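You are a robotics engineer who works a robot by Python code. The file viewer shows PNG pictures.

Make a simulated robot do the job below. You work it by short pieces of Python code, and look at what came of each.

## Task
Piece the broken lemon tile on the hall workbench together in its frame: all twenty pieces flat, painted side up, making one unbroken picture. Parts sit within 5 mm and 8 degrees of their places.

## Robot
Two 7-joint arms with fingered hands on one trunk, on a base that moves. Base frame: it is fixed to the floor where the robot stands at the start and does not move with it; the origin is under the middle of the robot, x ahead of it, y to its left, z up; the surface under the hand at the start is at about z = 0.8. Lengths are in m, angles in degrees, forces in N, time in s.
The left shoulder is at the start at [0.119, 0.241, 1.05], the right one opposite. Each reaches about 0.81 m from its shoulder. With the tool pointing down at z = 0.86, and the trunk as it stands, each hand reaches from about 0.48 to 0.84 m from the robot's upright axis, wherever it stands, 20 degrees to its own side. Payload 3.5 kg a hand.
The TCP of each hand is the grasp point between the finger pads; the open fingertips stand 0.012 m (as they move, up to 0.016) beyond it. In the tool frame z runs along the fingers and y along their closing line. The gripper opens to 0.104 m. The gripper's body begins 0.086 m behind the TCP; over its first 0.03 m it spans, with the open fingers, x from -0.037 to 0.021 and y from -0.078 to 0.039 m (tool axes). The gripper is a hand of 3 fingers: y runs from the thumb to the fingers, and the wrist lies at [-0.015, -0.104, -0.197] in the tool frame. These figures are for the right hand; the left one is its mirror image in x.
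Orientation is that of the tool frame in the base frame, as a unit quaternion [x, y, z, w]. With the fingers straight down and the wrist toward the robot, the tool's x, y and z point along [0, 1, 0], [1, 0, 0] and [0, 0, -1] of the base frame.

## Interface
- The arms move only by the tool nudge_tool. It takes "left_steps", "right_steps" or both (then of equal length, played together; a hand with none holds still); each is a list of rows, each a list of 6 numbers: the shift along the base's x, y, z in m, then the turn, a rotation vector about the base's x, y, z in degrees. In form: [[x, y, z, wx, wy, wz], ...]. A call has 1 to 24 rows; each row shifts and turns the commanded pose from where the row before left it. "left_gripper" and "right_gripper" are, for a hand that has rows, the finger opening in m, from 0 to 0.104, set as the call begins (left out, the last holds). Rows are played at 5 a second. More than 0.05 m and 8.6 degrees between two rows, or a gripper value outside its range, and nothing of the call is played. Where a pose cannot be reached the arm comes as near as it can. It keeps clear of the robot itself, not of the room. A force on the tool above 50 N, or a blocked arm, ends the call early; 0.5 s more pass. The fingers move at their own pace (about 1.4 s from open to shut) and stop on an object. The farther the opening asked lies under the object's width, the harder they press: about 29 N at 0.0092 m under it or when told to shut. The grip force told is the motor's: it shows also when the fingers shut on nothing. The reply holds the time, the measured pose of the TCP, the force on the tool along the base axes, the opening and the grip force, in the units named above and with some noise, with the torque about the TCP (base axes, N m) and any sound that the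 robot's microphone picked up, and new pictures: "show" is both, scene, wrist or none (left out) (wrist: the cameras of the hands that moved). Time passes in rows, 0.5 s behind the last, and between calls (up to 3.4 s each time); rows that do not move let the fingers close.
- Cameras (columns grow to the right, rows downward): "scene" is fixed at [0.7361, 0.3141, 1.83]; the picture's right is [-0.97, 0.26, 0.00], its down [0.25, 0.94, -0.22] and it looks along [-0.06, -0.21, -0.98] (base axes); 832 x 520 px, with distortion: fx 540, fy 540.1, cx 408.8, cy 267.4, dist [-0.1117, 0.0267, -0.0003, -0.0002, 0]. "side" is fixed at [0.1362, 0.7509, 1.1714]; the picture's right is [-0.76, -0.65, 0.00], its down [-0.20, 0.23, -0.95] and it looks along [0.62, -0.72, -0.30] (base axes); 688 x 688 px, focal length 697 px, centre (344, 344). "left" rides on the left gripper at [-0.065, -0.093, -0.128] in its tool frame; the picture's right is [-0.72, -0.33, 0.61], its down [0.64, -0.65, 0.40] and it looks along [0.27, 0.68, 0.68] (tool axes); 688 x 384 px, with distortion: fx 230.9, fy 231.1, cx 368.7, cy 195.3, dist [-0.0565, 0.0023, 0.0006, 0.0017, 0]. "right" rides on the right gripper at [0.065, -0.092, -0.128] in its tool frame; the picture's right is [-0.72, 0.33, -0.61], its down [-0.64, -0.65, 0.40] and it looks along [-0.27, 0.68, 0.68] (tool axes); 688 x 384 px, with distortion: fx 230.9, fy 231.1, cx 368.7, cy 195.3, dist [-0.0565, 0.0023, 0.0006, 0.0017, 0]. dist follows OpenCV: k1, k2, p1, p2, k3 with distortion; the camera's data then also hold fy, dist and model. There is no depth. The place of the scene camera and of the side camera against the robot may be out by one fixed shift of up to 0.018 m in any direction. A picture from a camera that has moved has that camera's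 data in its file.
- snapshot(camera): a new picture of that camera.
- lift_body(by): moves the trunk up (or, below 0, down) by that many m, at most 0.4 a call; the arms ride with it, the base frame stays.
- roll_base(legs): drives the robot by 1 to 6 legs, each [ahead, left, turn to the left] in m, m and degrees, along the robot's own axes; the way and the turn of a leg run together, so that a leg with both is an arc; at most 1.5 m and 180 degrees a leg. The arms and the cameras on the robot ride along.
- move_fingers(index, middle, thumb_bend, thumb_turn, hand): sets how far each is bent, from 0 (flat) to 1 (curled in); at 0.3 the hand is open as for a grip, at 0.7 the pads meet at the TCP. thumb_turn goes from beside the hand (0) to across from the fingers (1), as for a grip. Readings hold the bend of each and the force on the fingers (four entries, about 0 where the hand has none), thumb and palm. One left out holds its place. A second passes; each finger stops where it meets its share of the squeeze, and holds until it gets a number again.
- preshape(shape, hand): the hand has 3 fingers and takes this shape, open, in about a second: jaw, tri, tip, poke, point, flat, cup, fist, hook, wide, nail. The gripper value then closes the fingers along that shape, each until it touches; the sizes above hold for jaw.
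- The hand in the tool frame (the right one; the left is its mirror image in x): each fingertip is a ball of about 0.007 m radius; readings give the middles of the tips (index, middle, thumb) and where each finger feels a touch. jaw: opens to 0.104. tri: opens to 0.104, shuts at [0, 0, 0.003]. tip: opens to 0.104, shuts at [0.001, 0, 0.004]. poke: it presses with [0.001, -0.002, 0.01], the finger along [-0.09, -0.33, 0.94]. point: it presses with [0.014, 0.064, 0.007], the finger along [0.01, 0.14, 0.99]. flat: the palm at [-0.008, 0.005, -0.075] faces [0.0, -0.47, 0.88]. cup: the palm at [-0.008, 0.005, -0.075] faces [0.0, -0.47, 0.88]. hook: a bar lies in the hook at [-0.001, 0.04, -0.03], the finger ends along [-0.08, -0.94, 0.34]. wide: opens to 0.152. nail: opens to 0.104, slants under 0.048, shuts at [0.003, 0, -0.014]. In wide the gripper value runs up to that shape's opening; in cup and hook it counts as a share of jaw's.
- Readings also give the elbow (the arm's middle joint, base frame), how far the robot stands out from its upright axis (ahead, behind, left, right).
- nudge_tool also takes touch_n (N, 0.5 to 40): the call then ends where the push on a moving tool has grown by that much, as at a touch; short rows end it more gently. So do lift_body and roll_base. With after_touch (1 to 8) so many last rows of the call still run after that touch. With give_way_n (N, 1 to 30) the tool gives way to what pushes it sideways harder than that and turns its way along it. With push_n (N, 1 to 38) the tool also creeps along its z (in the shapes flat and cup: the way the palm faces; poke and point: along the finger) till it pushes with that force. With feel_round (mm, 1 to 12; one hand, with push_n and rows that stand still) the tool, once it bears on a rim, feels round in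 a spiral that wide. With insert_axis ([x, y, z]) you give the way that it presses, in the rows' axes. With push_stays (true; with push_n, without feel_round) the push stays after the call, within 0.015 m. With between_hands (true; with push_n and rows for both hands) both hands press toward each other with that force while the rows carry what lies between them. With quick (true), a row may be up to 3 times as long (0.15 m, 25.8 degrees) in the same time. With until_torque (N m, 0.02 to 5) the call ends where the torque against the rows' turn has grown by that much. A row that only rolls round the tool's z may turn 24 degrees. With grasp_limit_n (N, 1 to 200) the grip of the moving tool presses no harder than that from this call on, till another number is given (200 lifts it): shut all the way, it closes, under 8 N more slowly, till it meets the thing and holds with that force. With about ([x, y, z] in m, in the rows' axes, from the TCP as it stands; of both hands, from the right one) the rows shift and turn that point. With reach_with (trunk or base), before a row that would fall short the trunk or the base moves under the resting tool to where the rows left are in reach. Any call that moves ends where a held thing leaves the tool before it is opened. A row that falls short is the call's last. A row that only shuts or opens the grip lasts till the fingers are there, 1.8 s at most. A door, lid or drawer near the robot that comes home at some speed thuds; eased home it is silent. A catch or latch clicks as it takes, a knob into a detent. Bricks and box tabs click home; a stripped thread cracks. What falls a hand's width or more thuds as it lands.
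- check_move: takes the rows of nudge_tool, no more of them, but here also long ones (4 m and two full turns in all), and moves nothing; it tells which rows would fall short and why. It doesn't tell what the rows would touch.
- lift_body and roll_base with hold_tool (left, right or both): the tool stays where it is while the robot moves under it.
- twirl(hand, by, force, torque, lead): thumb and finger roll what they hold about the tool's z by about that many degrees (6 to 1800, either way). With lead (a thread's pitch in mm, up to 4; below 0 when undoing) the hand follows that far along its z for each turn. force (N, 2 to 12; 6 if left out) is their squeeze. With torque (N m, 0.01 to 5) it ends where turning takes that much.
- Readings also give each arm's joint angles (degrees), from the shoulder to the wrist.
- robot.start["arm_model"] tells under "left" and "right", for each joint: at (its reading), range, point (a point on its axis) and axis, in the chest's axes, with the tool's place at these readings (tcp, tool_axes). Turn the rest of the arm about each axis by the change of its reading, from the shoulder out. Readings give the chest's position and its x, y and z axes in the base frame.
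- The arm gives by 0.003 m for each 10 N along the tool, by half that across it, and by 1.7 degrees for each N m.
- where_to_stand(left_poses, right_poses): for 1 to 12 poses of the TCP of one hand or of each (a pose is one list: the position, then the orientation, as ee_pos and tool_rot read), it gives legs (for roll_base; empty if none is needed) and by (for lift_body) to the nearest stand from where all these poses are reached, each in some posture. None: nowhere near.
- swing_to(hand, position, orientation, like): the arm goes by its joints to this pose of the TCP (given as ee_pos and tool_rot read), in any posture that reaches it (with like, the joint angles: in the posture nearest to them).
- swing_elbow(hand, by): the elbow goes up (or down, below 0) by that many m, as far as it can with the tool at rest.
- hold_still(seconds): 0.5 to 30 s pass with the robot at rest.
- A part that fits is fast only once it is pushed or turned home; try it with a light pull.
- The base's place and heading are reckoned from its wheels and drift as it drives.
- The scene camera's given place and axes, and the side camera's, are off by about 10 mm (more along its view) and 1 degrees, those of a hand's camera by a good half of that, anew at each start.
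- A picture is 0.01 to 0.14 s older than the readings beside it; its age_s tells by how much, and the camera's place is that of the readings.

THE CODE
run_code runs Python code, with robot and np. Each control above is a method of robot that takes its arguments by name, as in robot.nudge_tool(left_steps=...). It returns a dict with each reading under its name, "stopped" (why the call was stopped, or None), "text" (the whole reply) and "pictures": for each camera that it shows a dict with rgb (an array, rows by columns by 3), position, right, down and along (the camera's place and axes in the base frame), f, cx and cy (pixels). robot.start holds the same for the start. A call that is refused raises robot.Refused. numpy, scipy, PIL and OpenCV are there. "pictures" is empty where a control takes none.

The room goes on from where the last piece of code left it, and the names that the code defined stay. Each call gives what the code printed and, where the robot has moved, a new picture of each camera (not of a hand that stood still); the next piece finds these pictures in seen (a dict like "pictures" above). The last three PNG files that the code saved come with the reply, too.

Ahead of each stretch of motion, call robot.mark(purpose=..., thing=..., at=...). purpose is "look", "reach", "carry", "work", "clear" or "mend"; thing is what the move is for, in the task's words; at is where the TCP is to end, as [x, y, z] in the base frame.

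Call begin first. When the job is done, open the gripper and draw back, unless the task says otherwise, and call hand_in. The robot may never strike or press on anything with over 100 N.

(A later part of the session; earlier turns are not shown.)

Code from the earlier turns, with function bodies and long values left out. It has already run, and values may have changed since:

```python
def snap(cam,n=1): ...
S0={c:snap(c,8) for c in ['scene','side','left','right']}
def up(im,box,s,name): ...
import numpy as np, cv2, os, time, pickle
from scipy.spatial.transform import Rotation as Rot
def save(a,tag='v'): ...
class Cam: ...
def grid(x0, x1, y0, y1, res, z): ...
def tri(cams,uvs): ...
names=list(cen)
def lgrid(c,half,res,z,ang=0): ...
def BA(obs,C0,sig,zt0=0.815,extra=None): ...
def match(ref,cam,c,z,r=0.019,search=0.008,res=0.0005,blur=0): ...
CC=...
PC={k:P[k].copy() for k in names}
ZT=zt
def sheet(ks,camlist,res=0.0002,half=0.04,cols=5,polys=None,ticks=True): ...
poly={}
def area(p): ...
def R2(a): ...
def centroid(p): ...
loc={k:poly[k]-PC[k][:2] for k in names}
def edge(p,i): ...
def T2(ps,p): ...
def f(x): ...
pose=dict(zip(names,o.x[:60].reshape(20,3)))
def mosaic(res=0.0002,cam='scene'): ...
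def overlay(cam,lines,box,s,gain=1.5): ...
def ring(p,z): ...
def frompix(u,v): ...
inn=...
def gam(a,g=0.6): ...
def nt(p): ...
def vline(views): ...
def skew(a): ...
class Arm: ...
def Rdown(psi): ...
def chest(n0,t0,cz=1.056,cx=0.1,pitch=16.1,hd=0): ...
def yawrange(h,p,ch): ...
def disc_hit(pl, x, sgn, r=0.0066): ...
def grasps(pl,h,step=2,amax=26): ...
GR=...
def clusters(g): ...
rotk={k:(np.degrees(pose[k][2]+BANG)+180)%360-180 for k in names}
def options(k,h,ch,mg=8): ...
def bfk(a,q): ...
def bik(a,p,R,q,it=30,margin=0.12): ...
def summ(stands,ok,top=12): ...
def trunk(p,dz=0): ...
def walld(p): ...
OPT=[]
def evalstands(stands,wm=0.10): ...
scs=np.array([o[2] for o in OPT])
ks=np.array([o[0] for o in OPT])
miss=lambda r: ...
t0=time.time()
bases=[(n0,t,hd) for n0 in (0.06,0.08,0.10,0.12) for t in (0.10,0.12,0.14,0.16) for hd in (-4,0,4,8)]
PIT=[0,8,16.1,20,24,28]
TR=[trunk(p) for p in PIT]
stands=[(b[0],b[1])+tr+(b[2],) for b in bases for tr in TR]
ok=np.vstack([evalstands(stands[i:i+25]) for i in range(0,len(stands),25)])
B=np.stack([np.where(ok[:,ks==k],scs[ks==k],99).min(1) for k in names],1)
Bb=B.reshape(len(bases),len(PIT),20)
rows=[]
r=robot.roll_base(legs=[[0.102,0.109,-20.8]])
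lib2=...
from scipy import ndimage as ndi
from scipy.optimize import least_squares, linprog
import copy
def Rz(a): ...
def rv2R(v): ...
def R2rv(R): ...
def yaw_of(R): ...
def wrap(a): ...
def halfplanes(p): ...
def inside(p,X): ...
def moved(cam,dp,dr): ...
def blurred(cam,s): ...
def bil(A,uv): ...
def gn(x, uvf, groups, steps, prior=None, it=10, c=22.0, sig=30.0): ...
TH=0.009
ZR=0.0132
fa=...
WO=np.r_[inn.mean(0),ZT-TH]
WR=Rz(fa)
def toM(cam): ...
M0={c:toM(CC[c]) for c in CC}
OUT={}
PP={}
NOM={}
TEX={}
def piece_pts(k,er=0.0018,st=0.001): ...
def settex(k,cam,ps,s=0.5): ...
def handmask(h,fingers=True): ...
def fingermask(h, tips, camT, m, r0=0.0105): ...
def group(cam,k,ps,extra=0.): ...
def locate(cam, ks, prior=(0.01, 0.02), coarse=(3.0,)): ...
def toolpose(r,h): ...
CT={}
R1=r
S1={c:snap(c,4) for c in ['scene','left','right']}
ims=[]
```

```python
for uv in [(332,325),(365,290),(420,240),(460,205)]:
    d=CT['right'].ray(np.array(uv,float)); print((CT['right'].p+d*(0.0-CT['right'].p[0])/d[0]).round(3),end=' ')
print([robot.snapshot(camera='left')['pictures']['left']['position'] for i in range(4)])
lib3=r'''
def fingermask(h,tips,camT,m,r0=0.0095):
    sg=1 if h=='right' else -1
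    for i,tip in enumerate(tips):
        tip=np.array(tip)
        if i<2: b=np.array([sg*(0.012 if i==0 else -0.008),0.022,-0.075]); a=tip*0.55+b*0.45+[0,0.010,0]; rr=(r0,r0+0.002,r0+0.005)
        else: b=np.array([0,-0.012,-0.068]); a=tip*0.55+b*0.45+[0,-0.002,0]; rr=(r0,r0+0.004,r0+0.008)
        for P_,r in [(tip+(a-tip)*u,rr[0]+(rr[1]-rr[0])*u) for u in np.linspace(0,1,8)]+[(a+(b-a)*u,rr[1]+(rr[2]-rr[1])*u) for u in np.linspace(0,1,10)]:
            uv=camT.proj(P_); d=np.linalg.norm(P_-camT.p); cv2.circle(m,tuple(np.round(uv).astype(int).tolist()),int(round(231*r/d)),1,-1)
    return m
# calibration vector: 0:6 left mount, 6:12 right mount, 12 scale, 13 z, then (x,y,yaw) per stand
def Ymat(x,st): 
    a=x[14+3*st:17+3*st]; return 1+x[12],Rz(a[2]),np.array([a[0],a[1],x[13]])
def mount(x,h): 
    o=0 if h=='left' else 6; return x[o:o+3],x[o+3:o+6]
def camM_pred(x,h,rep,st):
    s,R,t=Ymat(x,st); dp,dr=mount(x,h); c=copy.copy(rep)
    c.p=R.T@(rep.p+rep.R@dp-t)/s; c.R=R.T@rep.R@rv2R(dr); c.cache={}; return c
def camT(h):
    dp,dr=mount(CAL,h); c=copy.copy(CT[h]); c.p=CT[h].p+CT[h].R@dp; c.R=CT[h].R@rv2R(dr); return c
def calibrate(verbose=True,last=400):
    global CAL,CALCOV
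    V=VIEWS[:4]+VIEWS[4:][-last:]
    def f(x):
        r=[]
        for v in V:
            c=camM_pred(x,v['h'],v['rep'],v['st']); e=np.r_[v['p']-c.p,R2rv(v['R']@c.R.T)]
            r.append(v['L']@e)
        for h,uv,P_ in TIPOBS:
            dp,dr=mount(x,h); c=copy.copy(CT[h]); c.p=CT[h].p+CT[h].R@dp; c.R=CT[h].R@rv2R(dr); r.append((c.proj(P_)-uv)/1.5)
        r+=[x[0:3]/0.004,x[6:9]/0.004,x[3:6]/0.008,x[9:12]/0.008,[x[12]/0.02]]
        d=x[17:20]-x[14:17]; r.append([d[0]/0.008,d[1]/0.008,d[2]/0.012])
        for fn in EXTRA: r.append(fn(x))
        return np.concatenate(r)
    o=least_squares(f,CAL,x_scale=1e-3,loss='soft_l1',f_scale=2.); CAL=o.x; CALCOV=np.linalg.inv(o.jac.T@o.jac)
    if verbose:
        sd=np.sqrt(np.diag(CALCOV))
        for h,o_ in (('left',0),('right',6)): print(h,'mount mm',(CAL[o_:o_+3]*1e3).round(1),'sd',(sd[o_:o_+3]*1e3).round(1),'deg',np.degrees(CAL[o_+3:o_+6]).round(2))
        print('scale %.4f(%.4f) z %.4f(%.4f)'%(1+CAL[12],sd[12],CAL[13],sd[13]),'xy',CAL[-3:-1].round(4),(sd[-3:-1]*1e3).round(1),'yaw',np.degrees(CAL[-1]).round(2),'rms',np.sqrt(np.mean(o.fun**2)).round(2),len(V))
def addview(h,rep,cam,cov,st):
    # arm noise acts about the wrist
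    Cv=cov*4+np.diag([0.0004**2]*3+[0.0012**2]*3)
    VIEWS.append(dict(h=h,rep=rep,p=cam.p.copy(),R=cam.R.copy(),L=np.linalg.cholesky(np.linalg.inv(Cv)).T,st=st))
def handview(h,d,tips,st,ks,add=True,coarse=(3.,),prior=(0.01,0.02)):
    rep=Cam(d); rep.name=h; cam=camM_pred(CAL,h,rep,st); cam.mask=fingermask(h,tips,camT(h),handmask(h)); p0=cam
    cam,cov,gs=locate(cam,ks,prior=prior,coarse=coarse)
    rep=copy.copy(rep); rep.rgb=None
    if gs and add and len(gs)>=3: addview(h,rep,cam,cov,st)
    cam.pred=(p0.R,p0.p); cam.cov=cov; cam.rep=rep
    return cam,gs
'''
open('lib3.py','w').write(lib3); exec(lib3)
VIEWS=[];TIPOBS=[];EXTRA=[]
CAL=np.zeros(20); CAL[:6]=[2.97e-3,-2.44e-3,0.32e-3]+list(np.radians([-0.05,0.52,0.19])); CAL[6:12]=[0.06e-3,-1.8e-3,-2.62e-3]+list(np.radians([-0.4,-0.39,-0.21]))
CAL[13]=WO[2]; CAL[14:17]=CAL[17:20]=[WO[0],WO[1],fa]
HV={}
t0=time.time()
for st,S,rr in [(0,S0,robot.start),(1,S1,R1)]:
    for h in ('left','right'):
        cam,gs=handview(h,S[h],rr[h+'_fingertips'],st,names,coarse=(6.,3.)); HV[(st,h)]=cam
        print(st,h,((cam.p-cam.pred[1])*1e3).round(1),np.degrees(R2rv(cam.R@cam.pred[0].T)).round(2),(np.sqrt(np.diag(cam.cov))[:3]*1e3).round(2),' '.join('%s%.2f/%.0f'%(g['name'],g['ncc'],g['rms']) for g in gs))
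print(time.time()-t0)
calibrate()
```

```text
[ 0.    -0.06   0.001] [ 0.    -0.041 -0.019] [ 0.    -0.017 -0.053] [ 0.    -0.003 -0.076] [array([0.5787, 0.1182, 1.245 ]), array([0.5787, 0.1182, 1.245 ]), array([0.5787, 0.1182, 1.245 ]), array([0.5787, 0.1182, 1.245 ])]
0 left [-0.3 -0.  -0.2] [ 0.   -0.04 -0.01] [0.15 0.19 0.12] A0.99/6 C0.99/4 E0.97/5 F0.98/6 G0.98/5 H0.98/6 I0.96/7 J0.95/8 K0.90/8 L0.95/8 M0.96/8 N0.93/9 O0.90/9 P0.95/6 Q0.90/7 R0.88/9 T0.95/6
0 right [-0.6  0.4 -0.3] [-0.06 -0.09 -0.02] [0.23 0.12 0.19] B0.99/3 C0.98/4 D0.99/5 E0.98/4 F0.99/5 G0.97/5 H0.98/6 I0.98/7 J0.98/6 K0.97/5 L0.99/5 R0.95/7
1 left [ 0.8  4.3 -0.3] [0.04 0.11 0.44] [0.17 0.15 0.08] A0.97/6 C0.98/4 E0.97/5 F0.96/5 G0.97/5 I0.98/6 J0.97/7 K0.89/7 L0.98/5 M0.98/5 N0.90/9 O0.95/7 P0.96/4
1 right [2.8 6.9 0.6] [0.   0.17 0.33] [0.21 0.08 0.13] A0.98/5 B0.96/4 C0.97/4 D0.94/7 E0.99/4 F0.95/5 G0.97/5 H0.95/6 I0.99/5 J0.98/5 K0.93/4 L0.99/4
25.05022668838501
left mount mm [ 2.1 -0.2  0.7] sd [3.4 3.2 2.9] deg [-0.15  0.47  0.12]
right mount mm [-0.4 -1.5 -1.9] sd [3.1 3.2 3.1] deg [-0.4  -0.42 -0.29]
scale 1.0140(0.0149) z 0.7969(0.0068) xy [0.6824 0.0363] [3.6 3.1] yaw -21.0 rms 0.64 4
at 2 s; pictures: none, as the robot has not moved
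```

```python
lib4=r'''
ST=1
def M2B(p): s,R,t=Ymat(CAL,ST); return s*R@np.asarray(p,float)+t
def B2M(p): s,R,t=Ymat(CAL,ST); return R.T@(np.asarray(p,float)-t)/s
def YAW(): return CAL[16+3*ST]
def curpose(h,r=None):
    R,p=toolpose(r or LAST,h); return p,R
def curyaw(h,r=None):
    # tool heading on the map, degrees, unwrapped with the wrist joint
    r=r or LAST; p,R=curpose(h,r); y=np.degrees(np.arctan2(R[1,1],R[0,1])-YAW()); q7=r[h+'_joint angles'][6]; sg=1 if h=='right' else -1
    g=sg*(50-q7*1.0); return g+(y-g+180)%360-180
'''
open('lib4.py','w').write(lib4); exec(lib4); LAST=R1
print(curyaw('left'),curyaw('right'),B2M(curpose('left')[0]),B2M(curpose('right')[0]),B2M([0.118,0.0879,0]))
def chk(h,wps):
    p,R=curpose(h); y=curyaw(h); rows=[]
    for (pm,ym) in wps:
        pb=M2B(pm); n=int(np.ceil(abs(ym-y)/100+1e-9))
        for i in range(max(n,1)): rows.append(list((pb-p)/max(n,1))+[0,0,(ym-y)/max(n,1)])
        p,y=pb,ym
    return robot.check_move(**{h+'_steps':[[float(v) for v in r_] for r_ in rows]})
t0=time.time()
for k,h,sc,p1,p2 in sorted(OPT):
    if not ((k in 'KLMNOPQRST' and h=='left') or (k in 'ABCDEFGH' and h=='right') or k in 'IJ'): continue
    a=PP[k][1][:2]; b=NOM[k]
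    rr=chk(h,[(np.r_[a,0.08],p1),(np.r_[a,0.02],p1),(np.r_[a,0.06],p1),(np.r_[b,0.06],p2),(np.r_[b,0.028],p2)])
    tx=rr['text'].split('\n')[0]
    print(k,h[0],'s%.0f %.0f>%.0f'%(sc,p1,p2),tx[:200].replace(h+' hand would fall short: ','X '))
print(time.time()-t0, rr.keys())
```

```text
8>174 X row 5, 6 (row 5: joint 2 at its end (1 is at the shoulder); short by 0.026 m and 10.0 degrees; no clear posture reaches the last pose from here; it does with the base 0.1 
D r s11 -114>-8 X row 3 (row 3: joint 3, 7 at its end (1 is at the shoulder); short by 0.008 m and 0.0 degrees; another posture of the arm reaches the last pose; with reach_with the robot l
D r s20 -26>80 every row is in reach
D r s24 80>186 X row 5, 6 (row 5: joint 2 at its end (1 is at the shoulder); short by 0.039 m and 15.0 degrees; no clear posture reaches the last pose from here; it does with the base 0.07
E r s3 4>95 every row is in reach
E r s6 86>177 X row 1, 2, 3, 5 (row 1: the arm is stretched; short by 0.005 m and 1.0 degrees; the last pose is in reach with the trunk moved by -0.05 m; with reach_with the robot looks f
E r s6 -96>-5 X row 1, 2, 3, 4 (row 1: joint 2 at its end (1 is at the shoulder); short by 0.046 m and 17.0 degrees; another posture of the arm reaches the last pose; with reach_with the 
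E r s23 -14>77 every row is in reach
F r s7 92>181 X row 4, 5 (row 4: the arm is stretched; short by 0.2 m and 60.0 degrees; no clear posture reaches the last pose from here; it does with the base 0.141 m ahead and 0.141 to 
F r s7 -84>5 X row 4, 5 (row 4: joint 2 at its end (1 is at the shoulder); short by 0.136 m and 40.0 degrees; no clear posture reaches the last pose from here; it does with the base 0.07
F r s18 168>257 X row 2, 3, 4, 5, 6 (row 2: joint 6 at its end (1 is at the shoulder); short by 0.037 m and 28.0 degrees; no clear posture reaches the last pose from here; it does with the 
F r s18 -6>83 X row 4, 5 (row 4: joint 2 at its end (1 is at the shoulder); short by 0.025 m and 7.0 degrees; no clear posture reaches the last pose from here; it does with the base 0.1 m
F r s20 -104>-15 X row 5, 6 (row 5: joint 2, 6 at its end (1 is at the shoulder); short by 0.264 m and 79.0 degrees; no clear posture reaches the last pose from here; it does with the base 0
G r s7 -74>-82 X row 4, 5 (row 4: joint 2, 6 at its end (1 is at the shoulder); short by 0.091 m and 4.0 degrees; no clear posture reaches the last pose from here; it does with the base 0.
G r s7 104>96 every row is in reach
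G r s14 178>170 X row 5, 6 (row 5: joint 6 at its end (1 is at the shoulder); short by 0.15 m and 6.0 degrees; no clear posture reaches the last pose from here; it does with the base 0.2 m 
G r s16 6>-2 every row is in reach
H r s3 174>91 every row is in reach
H r s3 -8>-91 X row 4, 5 (row 4: joint 2, 6 at its end (1 is at the shoulder); short by 0.031 m and 14.0 degrees; no clear posture reaches the last pose from here; it does with the base 0
H r s22 78>-5 every row is in reach
H r s24 246>163 X row 6, 7 (row 6: joint 2, 6 at its end (1 is at the shoulder); short by 0.106 m and 44.0 degrees; no clear posture reaches the last pose from here; it does with the base 0
I l s24 -88>-174 X row 1, 2, 3, 4, 5 (row 1: the arm is stretched; short by 0.013 m and 3.0 degrees; the last pose is in reach with the trunk moved by -0.1 m; with reach_with the robot looks 
J l s22 80>-88 every row is in reach
J l s24 -110>82 X row 2, 3, 4, 5 (row 2: the arm is stretched; short by 0.044 m and 15.0 degrees; another posture of the arm reaches the last pose; with reach_with the robot looks for a plac
J r s24 80>-88 X row 1, 2, 3, 4, 5, 6 (row 1: joint 2 at its end (1 is at the shoulder); short by 0.079 m and 16.0 degrees; no clear posture reaches the last pose from here; it does with t
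J r s24 -110>82 X row 2, 3, 4, 5, 6, 7 (row 2: joint 2 at its end (1 is at the shoulder); short by 0.186 m and 51.0 degrees; another posture of the arm reaches the last pose; with reach_wit
J r s24 250>82 X row 2, 3, 4, 5, 6, 7, 8 (row 2: the arm is stretched; short by 0.089 m and 56.0 degrees; another posture of the arm reaches the last pose; with reach_with the robot looks 
K l s10 -186>-95 X row 2, 3, 4, 5 (row 2: joint 6 at its end (1 is at the shoulder); short by 0.124 m and 74.0 degrees; another posture of the arm reaches the last pose; with reach_with the r
K l s10 -8>83 every row is in reach
K l s17 -88>3 X row 1, 2, 3, 4 (row 1: the arm is stretched; short by 0.029 m and 8.0 degrees; another posture of the arm reaches the last pose; with reach_with the robot looks for a place
K l s17 -258>-167 X row 2, 3, 4, 5, 6, 7 (row 2: joint 5, 6 at its end (1 is at the shoulder); short by 0.059 m and 49.0 degrees; the last pose is in reach with the trunk moved by -0.05 m; wit
L l s4 -14>-10 every row is in reach
L l s4 -196>-192 X row 2, 3, 4, 5 (row 2: joint 3, 5, 6 at its end (1 is at the shoulder); short by 0.076 m and 54.0 degrees; another posture of the arm reaches the last pose; with reach_with
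L l s8 58>62 every row is in reach
L l s16 -128>-124 X row 2, 3, 4 (row 2: joint 6 at its end (1 is at the shoulder); short by 0.008 m and 4.0 degrees; another posture of the arm reaches the last pose; with reach_with the robot
L l s19 -106>-102 every row is in reach
L l s19 -80>-76 every row is in reach
L l s20 88>92 every row is in reach
M l s7 -176>2 every row is in reach
M l s7 6>-176 X row 5, 6 (row 5: joint 6 at its end (1 is at the shoulder); short by 0.024 m and 32.0 degrees; no clear posture reaches the last pose from here; it does with the base 0.1 m
M l s11 86>-96 every row is in reach
M l s12 -92>86 every row is in reach
M l s24 74>-108 every row is in reach
N l s4 -258>-257 X row 3, 4, 5, 6, 7 (row 3: joint 6, 7 at its end (1 is at the shoulder); short by 0.035 m and 35.0 degrees; another posture of the arm reaches the last pose; with reach_with
N l s4 102>103 every row is in reach
N l s5 -16>-15 every row is in reach
N l s5 -194>-193 every row is in reach
N l s11 -134>-133 every row is in reach
N l s11 44>45 every row is in reach
N l s23 68>69 every row is in reach
O l s2 38>93 every row is in reach
O l s3 -144>-89 X row 2, 3, 4, 5 (row 2: joint 6 at its end (1 is at the shoulder); short by 0.114 m and 48.0 degrees; another posture of the arm reaches the last pose; with reach_with the r
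O l s5 -58>-3 X row 1, 2 (row 1: the arm is stretched; short by 0.005 m and 1.0 degrees; another posture of the arm reaches the last pose; with reach_with the robot looks for a place from 
O l s5 -236>-181 X row 2, 3, 4, 5, 6 (row 2: joint 5, 6 at its end (1 is at the shoulder); short by 0.061 m and 42.0 degrees; another posture of the arm reaches the last pose; with reach_with
O l s22 -44>11 every row is in reach
P l s13 -148>-7 every row is in reach
P l s18 -58>83 every row is in reach
P l s18 -232>-91 X row 3, 4, 5, 6 (row 3: joint 6, 7 at its end (1 is at the shoulder); short by 0.042 m and 32.0 degrees; another posture of the arm reaches the last pose; with reach_with th
Q l s1 -210>-160 X row 3, 4, 5, 6 (row 3: joint 3, 6 at its end (1 is at the shoulder); short by 0.102 m and 65.0 degrees; another posture of the arm reaches the last pose; with reach_with th
Q l s4 -30>20 every row is in reach
Q l s12 -78>-28 every row is in reach
Q l s13 -262>-212 X row 2, 3, 4, 5, 6, 7 (row 2: joint 3, 6 at its end (1 is at the shoulder); short by 0.039 m and 31.0 degrees; the last pose is in reach with the trunk moved by -0.05 m; wit
Q l s13 98>148 X row 4, 5 (row 4: joint 3, 7 at its end (1 is at the shoulder); short by 0.058 m and 8.0 degrees; the last pose is in reach with the trunk moved by -0.05 m; with reach_with 
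Q l s16 36>86 every row is in reach
Q l s22 -46>4 every row is in reach
R l s22 88>13 X row 1, 2, 3 (row 1: the arm is stretched; short by 0.01 m and 2.0 degrees; another posture of the arm reaches the last pose; with reach_with the robot looks for a place fro
S l s9 14>-84 every row is in reach
S l s20 104>6 every row is in reach
T l s13 120>43 every row is in reach
T l s14 -8>-85 every row is in reach
T l s20 18>-59 every row is in reach
T l s22 154>77 every row is in reach
29.333526134490967 dict_keys(['stopped', 'text', 'every row is in reach', 'left fingertips at the last pose, as now bent (base frame)', 'pictures'])
at 2 s; pictures: scene, side
```

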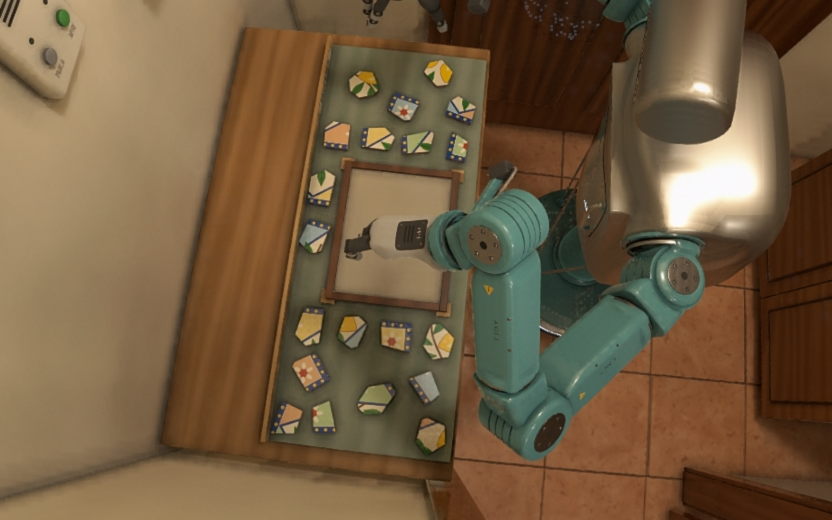

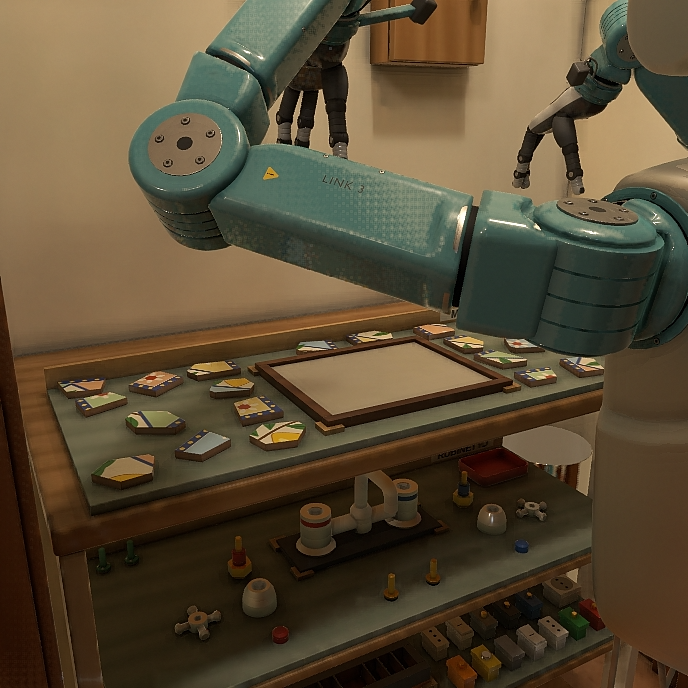

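```python
import re
for k in 'ACBD': GR[(k,'left')]=grasps(loc[k],'left')
def brief(rr):
    tx=rr['text'].split('\n')[0]
    if 'every row is in reach' in tx: return 'OK'
    m=re.search(r'short: row ([\d, ]+)\(row \d+: ([^;(]*)[^;]*; short by ([\d.]+) m and ([\d.]+)',tx); t=re.search(r'trunk moved by ([-\d.]+)',tx)
    return ('x r%s %s %s/%s%s'%(m.group(1).replace(' ',''),m.group(2).replace(' at its end ','').replace('the arm is ',''),m.group(3),m.group(4),' T'+t.group(1) if t else '')) if m else tx[:120]
for k in 'ABCDFI':
  for h in ('right','left'):
    l=[]
    for g in clusters(GR[(k,h)]):
        if g['sc']>(20.5 if k!='I' else 28): continue
        p=(g['phi']+20.5+180)%360-180; sg=1 if h=='right' else -1
        if k=='I' and abs(abs(p)-90)>25: continue
        for p1 in (p-360,p,p+360):
            for rr_ in (rotk[k]-360,rotk[k],rotk[k]+360):
                p2=p1+rr_
                if abs(rr_)<260 and -130<sg*p1<230 and -130<sg*p2<230:
                    a=PP[k][1][:2]; b=NOM[k]
                    s_=brief(chk(h,[(np.r_[a,0.07],p1),(np.r_[a,0.02],p1),(np.r_[b,0.05],p2),(np.r_[b,0.028],p2)]))
                    m=re.search(r' ([\d.]+)/',s_)
                    if m is None or float(m.group(1))<0.05: l.append('s%.0f %.0f>%.0f %s'%(g['sc'],p1,p2,s_))
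    print(k,h,' | '.join(l))
```

```text
A right s14 14>-22 x r3,4 joint 2 0.035/3.0 | s17 34>-2 x r4 joint 2 0.022/0.0 T-0.05 | s18 104>68 OK | s19 80>44 OK
A left s11 -38>-74 x r1 the arm would meet the other arm 0.004/0.0 | s19 -90>-126 x r1,2,3 stretched 0.043/8.0 | s20 -64>-100 OK
B right s2 44>168 x r4,5 joint 2 0.042/15.0 | s4 -74>50 OK | s5 164>-72 x r6,7 joint 2, 6 0.034/22.0 | s6 -20>104 OK
B left s2 -74>50 x r1,2 the arm would meet the other arm 0.036/5.0 | s2 -136>-12 x r2,3,4 the arm would meet the other arm 0.048/12.0 | s6 106>-130 x r1,2,3,4 the arm would meet the other arm 0.021/4.0 | s7 -20>104 OK
C right s9 160>-4 x r5,6 joint 2 0.039/15.0 | s14 -112>84 OK
C left s9 -18>-182 OK | s14 -112>84 OK
D right s2 168>-86 x r6,7 joint 2, 6 0.041/34.0 | s3 -12>94 OK | s11 68>174 x r4,5 joint 2 0.027/10.0 | s11 -114>-8 x r3 joint 3, 7 0.008/0.0 | s20 -26>80 OK
D left s1 -12>94 OK | s2 -192>-86 x r2,3 the arm would meet the other arm 0.035/14.0 | s11 68>-186 x r1,2,3 joint 2, 6 0.038/6.0 | s11 -114>-8 OK
F right s18 -6>83 x r3,4 joint 2 0.026/7.0
F left s7 -86>3 OK | s18 -6>83 OK
I right s26 80>-6 x r1,2,3,4 stretched 0.035/8.0 T-0.1
I left s24 -88>-174 x r1,2,3,4 stretched 0.012/3.0 T-0.1 | s27 80>-6 x r1,2,3 stretched 0.026/5.0
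at 2 s; pictures: scene, side
```

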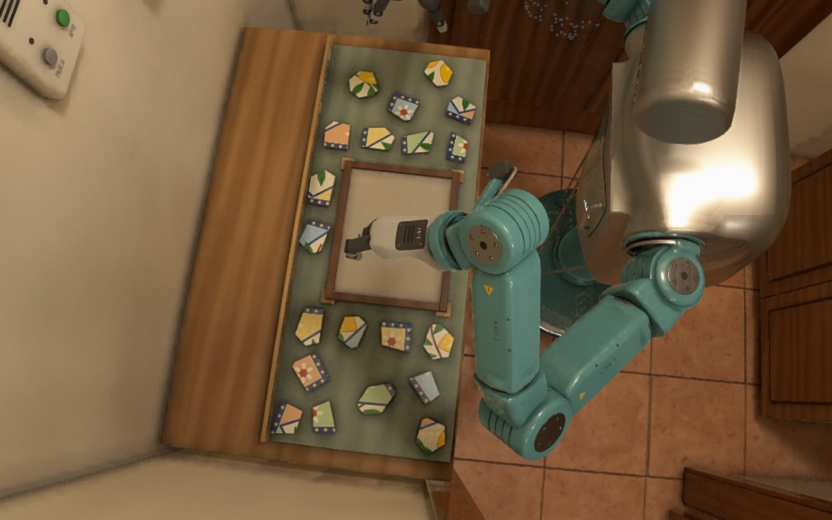

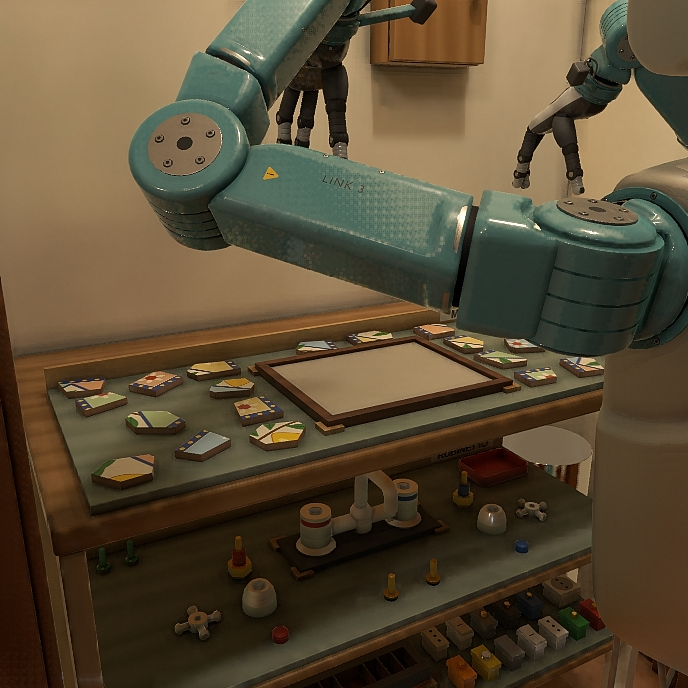

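```python
lib5=r'''
LOG=[]; TIPS={'left':[],'right':[]}
def call(**kw):
    global LAST
    r=robot.nudge_tool(**kw); LAST={**LAST,**{k:v for k,v in r.items()}}; LOG.append(({k:v for k,v in kw.items()},r['text']))
    for h in ('left','right'):
        if h+'_steps' in kw: TIPS[h].append((r[h+'_gripper_width'],r[h+'_grasp_force'],r[h+'_fingertips']))
    if r['stopped']: print('STOPPED:',r['stopped'])
    extra=[l for l in r['text'].split('\n') if not re.match(r'(time|left_|right_|trunk travel|robot x|stands out|chest )',l) and l.strip()]
    if extra: print('  >>',' / '.join(extra)[:500])
    return r
def status(h,r=None):
    r=r or LAST; p,R=curpose(h,r)
    print(' %s t%.1f pM'%(h,r['time']),(B2M(p)*1e3).round(1),'yaw %.1f'%curyaw(h,r),'F',r[h+'_ft_force'],'w %.4f'%r[h+'_gripper_width'],'grip',r[h+'_grasp_force'],'ff',r[h+'_finger forces'][:5],'q',[int(a) for a in r[h+'_joint angles']],'elb',(B2M(r[h+'_elbow'])).round(2))
def sm(u): u=np.clip(u,0,1); return u*u*(3-2*u)
def path(p0,p1,dyaw,top=None,n=None,vmax=0.042,wmax=8.4,rise=0.012,tilt=None):
    # smooth path: rise, cross at height top, come down.  base frame; returns rows
    p0=np.array(p0,float);p1=np.array(p1,float); D=np.linalg.norm(p1[:2]-p0[:2])
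    if top is None: top=max(p0[2],p1[2]); 
    L=max(D,abs(dyaw)/wmax*vmax*0.9,1e-4); u=np.linspace(0,1,600)
    up=top-p0[2]; dn=top-p1[2]
    if up<1e-4 and dn>0.06: # coming from above: descend all along
        P=np.c_[p0[:2]+(p1[:2]-p0[:2])*(1-(1-u)**2)[:,None],p0[2]+(p1[2]-p0[2])*u]; Y=dyaw*(1-(1-u)**1.25)
    elif dn<1e-4 and up>0.06:
        P=np.c_[p0[:2]+(p1[:2]-p0[:2])*(u**2)[:,None],p0[2]+(p1[2]-p0[2])*u]; Y=dyaw*np.clip((u-0.12)/0.88,0,1)**1.2
    else:
        r0=min(rise,up); a=min(up-r0,0.45*L); b=min(dn,0.45*L); th=np.linspace(0,np.pi/2,60)
        S=np.r_[np.zeros(20),a*(1-np.cos(th)),np.linspace(a,L-b,200),L-b+b*np.sin(th)]
        Z=np.r_[np.linspace(p0[2],p0[2]+r0,20),p0[2]+r0+(up-r0)*np.sin(th),np.full(200,top),top-dn*(1-np.cos(th))]
        P=np.c_[p0[:2]+(p1[:2]-p0[:2])*(S/L)[:,None],Z]; Y=dyaw*S/L
    dP=np.diff(P,axis=0); dl=np.linalg.norm(dP,axis=1); s=np.r_[0,np.cumsum(dl)]; mid=(s[1:]+s[:-1])/2
    v=np.minimum(vmax,np.sqrt(0.005**2+2*0.011*np.minimum(mid,s[-1]-mid)))
    c=np.r_[0,np.cumsum(np.maximum(dl/v,np.abs(np.diff(Y))/wmax)+1e-9)]
    N=n or max(1,int(np.ceil(c[-1]))); tt=np.linspace(0,c[-1],N+1)
    Q=np.stack([np.interp(tt,c,P[:,i]) for i in range(3)]+[0*tt,0*tt,np.interp(tt,c,Y)],1)
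    rows=np.diff(Q,axis=0)
    return rows
def fit_rows(p0,p1,dyaw,**kw):
    for wmax in (8.4,10,12,14,17):
        rows=path(p0,p1,dyaw,wmax=wmax,**kw)
        if len(rows)<=24: break
    return rows
def L_(rows): return [[round(float(v),6) for v in r] for r in rows]
def needquick(rows): rows=np.array(rows); return bool(np.linalg.norm(rows[:,3:],axis=1).max()>8.55 or np.linalg.norm(rows[:,:3],axis=1).max()>0.0498)
def checkrows(**kw):
    rr=robot.check_move(**{k:L_(v) for k,v in kw.items()}); t=[l for l in rr['text'].split('\n') if 'fingertips' not in l]
    return all('short' not in l for l in t),' / '.join(t)[:400]
def play(h,rows,grip=None,check=True,**kw):
    if check:
        ok,t=checkrows(**{h+'_steps':rows})
        if not ok: raise RuntimeError(t)
    a={h+'_steps':L_(rows)}
    if grip is not None: a[h+'_gripper']=float(grip)
    if needquick(rows): a['quick']=True
    return call(**a,**kw)
def mark(purpose,thing,pm): robot.mark(purpose=purpose,thing=thing,at=[round(float(v),4) for v in M2B(pm)])
STATE={k:'mat' for k in names}
def look(h,add=True,coarse=(3.,),skip=(),n=1,quiet=False):
    d=snap(h,n); ks=[k for k in names if STATE[k] in('mat','set') and k not in skip]
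    rep=Cam(d); c0=camM_pred(CAL,h,rep,ST)
    ks=sorted(ks,key=lambda k:np.linalg.norm(PP[k][1]-c0.p)); ks=[k for k in ks if group_ok(c0,k)][:10]
    cam,gs=handview(h,d,LAST[h+'_fingertips'],ST,ks,add=add,coarse=coarse,prior=(0.004,0.01) if len(VIEWS)<8 else (0.001,0.003))
    cT=camT(h); s=1+CAL[12]; Rt=cam.R@cT.R.T; pt=cam.p-Rt@cT.p/s; cam.tool=(Rt,pt); cam.gs=gs
    Rp=cam.pred[0]@cT.R.T; pp=cam.pred[1]-Rp@cT.p/s; cam.toolpred=(Rp,pp)
    if not quiet: print(' look',h,'tcp',(pt*1e3).round(1),'yaw %.2f'%np.degrees(np.arctan2(Rt[1,1],Rt[0,1])),'tilt',np.degrees(Rt[:2,2]).round(2),'vs pred',((pt-pp)*1e3).round(1),np.degrees(R2rv(Rt@Rp.T)).round(2),' '.join('%s%.2f'%(g['name'],g['ncc']) for g in gs))
    return cam
def group_ok(cam,k):
    q=(PP[k][1]-cam.p)@cam.R
    if q[2]<0.02 or np.hypot(q[0],q[1])/q[2]>2.0: return False
    uv=cam.proj(PP[k][1]); H,W=cam.rgb.shape[:2]
    return 0<uv[0]<W and 0<uv[1]<H
def outline(k,ps,dz=0.): 
    p=np.c_[OUT[k],np.full(len(OUT[k]),dz)]; p=np.vstack([p,p[:1]]); return p@ps[0].T+ps[1]
FR=np.array([0.1012,0.1267])
def framering(z,d=0): return np.array([[a*(FR[0]+d),b*(FR[1]+d),z] for a,b in [(1,1),(1,-1),(-1,-1),(-1,1),(1,1)]])
def view(cam,box=None,s=4,extra=(),gain=1.25,lines=True):
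    h=cam.name
    if box is None: box={'left':(250,130,550,384),'right':(190,130,490,384),'scene':(310,150,480,325),'side':(240,320,530,440)}[h]
    L=[(outline(k,PP[k]),(0,255,255)) for k in names if STATE[k]!='x' and group_ok(cam,k)]+[(framering(ZR),(255,255,0))] if lines else []
    if h in('left','right') and lines:
        Rt,pt=cam.tool; L+=[([pt+Rt@np.array(t)/(1+CAL[12])],(255,0,0)) for t in LAST[h+'_fingertips']]
    return overlay(cam,L+list(extra),box,s,gain)
'''
open('lib5.py','w').write(lib5); exec(lib5)
def pickgrasp(k,h,yaw,win=8):
    # best grip in the piece's own axes near that heading on the map
    th=np.degrees(yaw_of(PP[k][0])); sg=1
    gs=grasps_near(OUT[k],h,yaw-th,win); g=min(gs,key=lambda g:g['sc']); return g
def grasps_near(pl,h,phi0,win,amax=30):
    sg=1 if h=='right' else -1; c=centroid(pl); out=[]
    for phi in np.arange(phi0-win,phi0+win+.1,1.):
        f=np.array([np.cos(np.radians(phi)),np.sin(np.radians(phi))]); l=np.array([-f[1],f[0]])
        q=np.c_[(pl-c)@l,(pl-c)@f]
        for e in np.arange(-0.012,0.0121,0.001):
            i=disc_hit(q,e+sg*0.006,1); m=disc_hit(q,e-sg*0.011,1); t=disc_hit(q,e,-1)
            if abs(i[0])>1 or abs(m[0])>1 or abs(t[0])>1: continue
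            dy=m[0]-i[0]; am=max(abs(i[1]),abs(m[1]),abs(t[1])); mg=min(i[2],m[2],t[2])
            if abs(dy-DY0[h])>0.0025 or mg<0.001 or am>amax+14: continue
            straddle=(i[1]-m[1])*sg>15
            ae=max(abs(i[1]+m[1])/2,abs(t[1]),0.55*am) if straddle else am
            sc=ae+abs(dy-DY0[h])*5000+abs(e-sg*0.001)*500+max(0,0.006-mg)*2000+(3 if straddle else 0)
            yf=(i[0]+m[0])/2
            out.append(dict(sc=sc,phi=phi,e=e,pos=c+l*e+f*(yf+t[0])/2,w=yf-t[0]-0.014,ang=(round(i[1]),round(m[1]),round(t[1])),mg=mg,dy=dy))
    return out
DY0={'left':0.0005,'right':0.0003}
def gpose(k,g,ps=None):
    R,p=ps or PP[k]; return (R@np.r_[g['pos'],0]+p)[:2],np.degrees(yaw_of(R))+g['phi']
def near(a,ref): return ref+(a-ref+180)%360-180
h='left';k='M'; g=pickgrasp(k,h,-176); print(g)
xy,yw=gpose(k,g); yw=near(yw,-176); tgt=np.r_[xy,0.065]
rows=fit_rows(curpose(h)[0],M2B(tgt),yw-curyaw(h)); print(len(rows),needquick(rows),rows.round(3)[[0,1,2,10,-2,-1]])
mark('reach','yellow corner piece of the lemon tile',np.r_[xy,0.026])
r=play(h,rows,grip=g['w']+0.022); status(h); print(r['left_fingertips'])
cam=look(h,coarse=(8.,4.)); calibrate(); save(view(cam,(0,0,688,384),2))
```

```text
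{'sc': np.float64(5.5587418880933335), 'phi': np.float64(1.7616938487752805), 'e': np.float64(-0.0009999999999999905), 'pos': array([-0.00086459, -0.00102707]), 'w': np.float64(0.05513258806252745), 'ang': (-2, -2, -5), 'mg': np.float64(0.012939435583226137), 'dy': np.float64(0.0007093204542138673)}
22 False [[ 3.000e-03  5.000e-03 -8.000e-03  0.000e+00  0.000e+00 -6.714e+00]
 [ 3.000e-03  6.000e-03 -1.000e-02  0.000e+00  0.000e+00 -8.312e+00]
 [ 3.000e-03  6.000e-03 -1.000e-02  0.000e+00  0.000e+00 -8.312e+00]
 [ 2.000e-03  4.000e-03 -1.100e-02  0.000e+00  0.000e+00 -8.312e+00]
 [ 0.000e+00  1.000e-03 -1.800e-02  0.000e+00  0.000e+00 -7.948e+00]
 [ 0.000e+00  0.000e+00 -1.000e-02  0.000e+00  0.000e+00 -3.213e+00]]
  >> left joints allow a turn about the tool's z of: [30.0, -320.0]
 left t6.6 pM [-25.5 196.   65.8] yaw -176.1 F [0.6, -1.2, -0.4] w 0.0778 grip 0.1 ff [0.0, 0.0, 0.1, 0.0, 0.0] q [120, 42, -113, 67, 122, -114, -151] elb [-0.18  0.26  0.3 ]
[[-0.0062, 0.0458, 0.0039], [0.011, 0.0453, 0.0036], [-0.0004, -0.0464, 0.0031]]
 look left tcp [-11.2 199.5  70.5] yaw -176.35 tilt [-2.9  -0.07] vs pred [11.5  4.5  4. ] [ 0.04  2.9  -0.11] 
left mount mm [ 2.1 -0.2  0.7] sd [3.4 3.2 2.9] deg [-0.15  0.47  0.12]
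right mount mm [-0.4 -1.5 -1.9] sd [3.1 3.2 3.1] deg [-0.4  -0.42 -0.29]
scale 1.0140(0.0149) z 0.7969(0.0068) xy [0.6824 0.0363] [3.6 3.1] yaw -21.0 rms 0.64 4
at 7 s; pictures: scene, left, side, v_014.png
```

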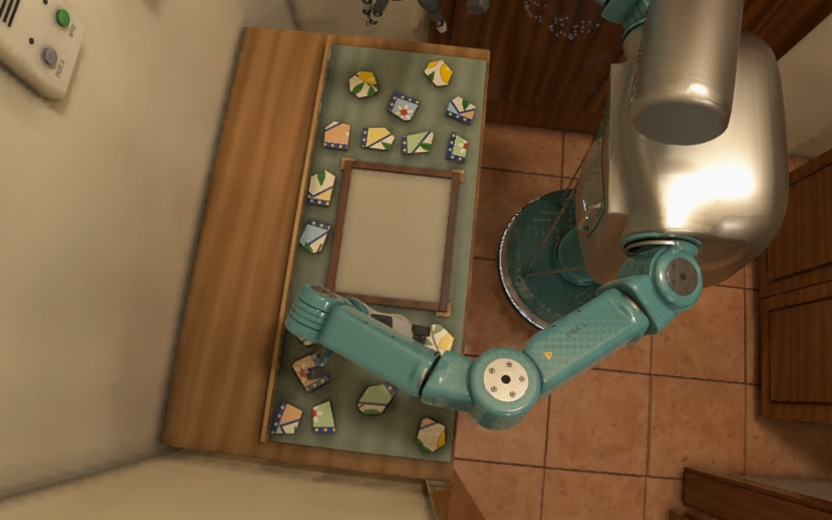

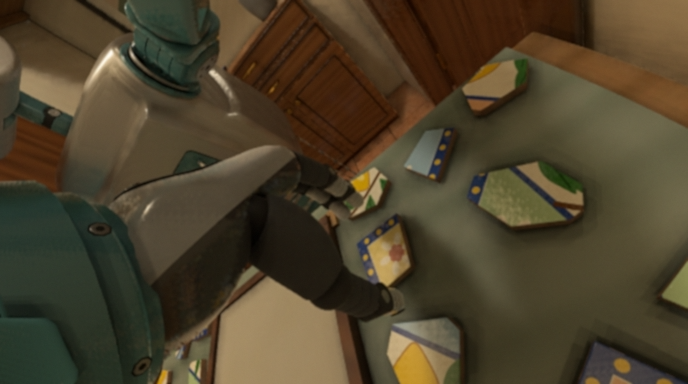

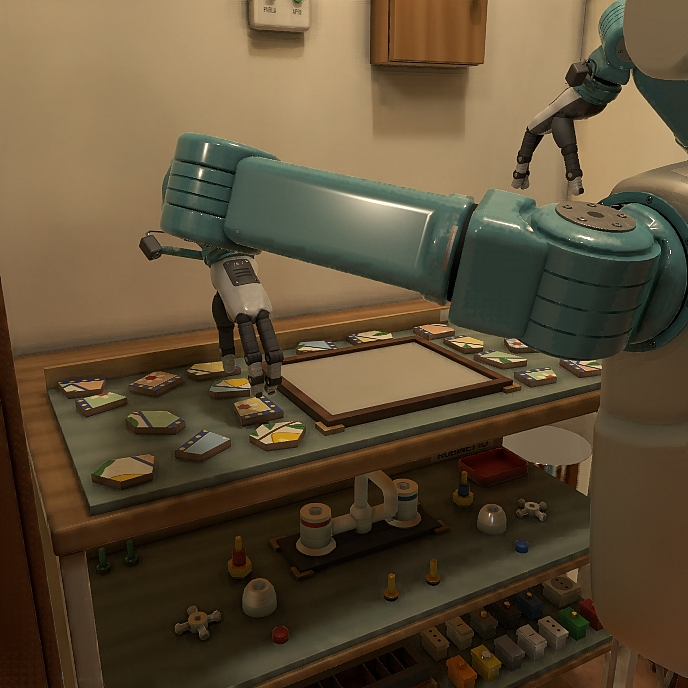

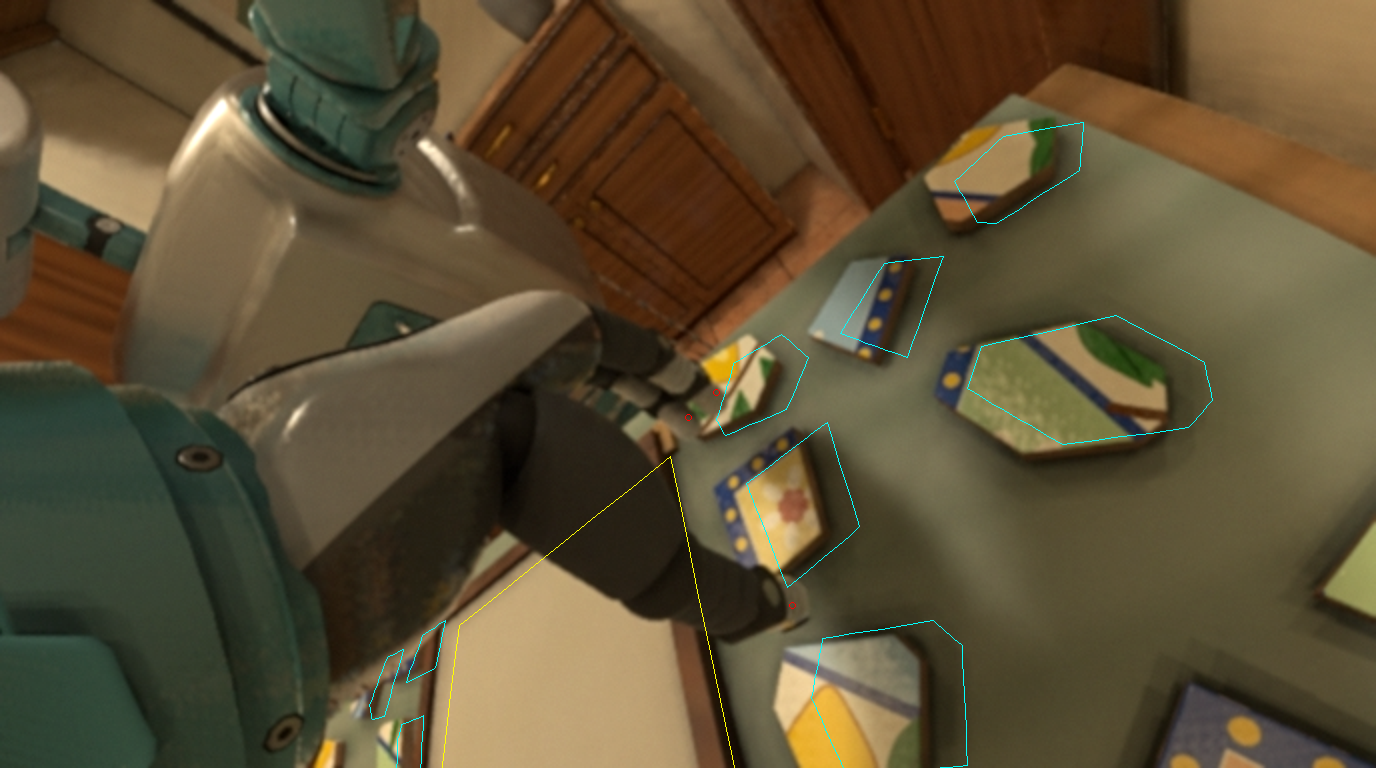

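```python
lib6=r'''
def locgrid(half,res=0.001):
    n=int(round(half/res)); a=np.arange(-n,n+1)*res; return np.dstack(np.meshgrid(a,a,indexing='ij')+[np.zeros((2*n+1,2*n+1))]) if False else np.stack([*np.meshgrid(a,a,indexing='ij'),np.zeros((2*n+1,2*n+1))],-1)
def teximg(k):
    X=TEX[k]['X']; im=np.zeros((91,91,3),np.float32); m=np.zeros((91,91),np.float32)
    ij=np.round(X[:,:2]/0.001).astype(int)+45; im[ij[:,0],ij[:,1]]=TEX[k]['ref']; m[ij[:,0],ij[:,1]]=1
    return im,m
def search(cam,k,ps,rad=0.01,angs=(0,)):
    T,m=teximg(k); best=(-1,None)
    for a in angs:
        R=ps[0]@Rz(np.radians(a)); G=locgrid(0.045+rad); Pw=G@R.T+ps[1]; uv=cam.proj(Pw).astype(np.float32)
        I=bil(blurred(cam,0.75 if cam.name in('left','right') else 0),uv.reshape(-1,2))[:,:3].reshape(G.shape).astype(np.float32)
        vis=np.ones(cam.rgb.shape[:2],np.float32) if getattr(cam,'mask',None) is None else 1-cam.mask.astype(np.float32)
        V=cv2.remap(vis,uv[...,0],uv[...,1],cv2.INTER_NEAREST,borderValue=0)
        cc=lambda A,B:cv2.matchTemplate(np.ascontiguousarray(A,np.float32),np.ascontiguousarray(B,np.float32),cv2.TM_CCORR).astype(float)
        N=cc(V,m)+1e-3; num=0;vi=0;vt=0
        for ch in range(3):
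            i=(I[...,ch]-110)*V/50; t=(T[...,ch]-110)*m/50; si=cc(i,m); st=cc(V,t)
            num=num+cc(i,t)-si*st/N; vi=vi+cc(i*i,m)-si*si/N; vt=vt+cc(V,t*t)-st*st/N
        S=num/np.sqrt(np.maximum(vi*vt,1e-6)); S[N<0.35*m.sum()]=-1
        i,j=np.unravel_index(S.argmax(),S.shape); h_=S.shape[0]//2
        if S[i,j]>best[0]:
            d=np.array([i-h_,j-h_,0.])
            if 0<i<2*h_ and 0<j<2*h_:
                d[0]+=np.clip(0.5*(S[i-1,j]-S[i+1,j])/(S[i-1,j]-2*S[i,j]+S[i+1,j]-1e-9),-.5,.5); d[1]+=np.clip(0.5*(S[i,j-1]-S[i,j+1])/(S[i,j-1]-2*S[i,j]+S[i,j+1]-1e-9),-.5,.5)
            best=(S[i,j],(R,ps[1]+R@d*0.001))
    return best
def locate(cam,ks,prior=(0.01,0.02),coarse=(3.,)):
    rad=0.002*max(coarse); Pm=[];U=[];good=[]
    for k in ks:
        if group(cam,k,PP[k]) is None: continue
        s,ps=search(cam,k,PP[k],rad)
        if s>0.7: Pm.append(PP[k][1]); U.append(cam.proj(ps[1])); good.append(k)
    if not good: return cam,None,[]
    pr=np.array([prior[0]]*3+[prior[1]]*3)
    o=least_squares(lambda x:np.r_[(moved(cam,x[:3],x[3:]).proj(np.array(Pm))-np.array(U)).ravel()/0.6,x/pr],np.zeros(6),x_scale=1e-3,loss='soft_l1')
    x0=o.x; c1=moved(cam,x0[:3],x0[3:]); dev=np.linalg.norm(c1.proj(np.array(Pm))-np.array(U),axis=1)
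    gs=[g for g in (group(c1,k,PP[k]) for k,d in zip(good,dev) if d<2.5) if g]
    for rep in range(3):
        if not gs: return cam,None,[]
        x0,cov=gn(x0,lambda x:[moved(cam,x[:3],x[3:]).proj(g['Pw']) for g in gs],gs,[1e-4]*6,(np.zeros(6),pr),it=5)
        n0=len(gs); gs=[g for g in gs if g['ncc']>0.85]
        if len(gs)==n0: break
    return moved(cam,x0[:3],x0[3:]),cov,gs
def track(k,cams,ps=None,dof=3,rad=0.,angs=(0,),prior=None):
    # pose of one piece from located cameras; dof 3: flat at its height, 6: free
    ps=ps or PP[k]
    if rad:
        s,p2=max((search(c,k,ps,rad,angs) for c in cams),key=lambda a:a[0])
        if p2 is not None: ps=p2
    gs=[];cs=[]
    for c in cams:
        g=group(c,k,ps)
        if g: gs.append(g); cs.append(c)
    if not gs: return ps,None,[]
    def pose_(x):
        if dof==3: return Rz(x[2])@ps[0],ps[1]+[x[0],x[1],0]
        return rv2R(x[3:])@ps[0],ps[1]+x[:3]
    def uvf(x):
        R,p=pose_(x); Pw=TEX[k]['X']@R.T+p; return [c.proj(Pw) for c in cs]
    pr=prior if prior is not None else ([0.01,0.01,0.2] if dof==3 else [0.01]*3+[0.15]*3)
    x,cov=gn(np.zeros(dof),uvf,gs,[1e-4,1e-4,1e-3] if dof==3 else [1e-4]*3+[1e-3]*3,(np.zeros(dof),pr),it=10)
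    return pose_(x),cov,gs
def fmt(ps): return 'xyz %s yaw %.2f tilt %s'%((ps[1]*1e3).round(2),np.degrees(yaw_of(ps[0])),np.degrees(ps[0][:2,2]).round(1))
'''
open('lib6.py','w').write(lib6); exec(lib6)
t0=time.time(); cam=look(h,coarse=(6.,),n=3); print(time.time()-t0); calibrate(); cam=look(h,add=False,n=3); HV['M0']=cam
for g_ in cam.gs:
    k_=g_['name']; ps,cov,gg=track(k_,[cam]); p6,c6,_=track(k_,[cam],dof=6)
    print(k_,((ps[1]-PP[k_][1])*1e3).round(2),round(np.degrees(wrap(yaw_of(ps[0])-yaw_of(PP[k_][0]))),2),'6dof',((p6[1]-PP[k_][1])*1e3).round(2),np.degrees(p6[0][:2,2]).round(1))
save(view(cam,(330,40,620,384),5,gain=1.6))
```

```text
look left tcp [-22.7 195.   66.5] yaw -176.25 tilt [-0.01 -0.11] vs pred [0. 0. 0.] [0. 0. 0.] 
2.5801401138305664
left mount mm [ 2.1 -0.2  0.7] sd [3.4 3.2 2.9] deg [-0.15  0.47  0.12]
right mount mm [-0.4 -1.5 -1.9] sd [3.1 3.2 3.1] deg [-0.4  -0.42 -0.29]
scale 1.0140(0.0149) z 0.7969(0.0068) xy [0.6824 0.0363] [3.6 3.1] yaw -21.0 rms 0.64 4
 look left tcp [-22.7 195.   66.5] yaw -176.25 tilt [-0.01 -0.11] vs pred [0. 0. 0.] [0. 0. 0.]
at 7 s; pictures: v_015.png
```

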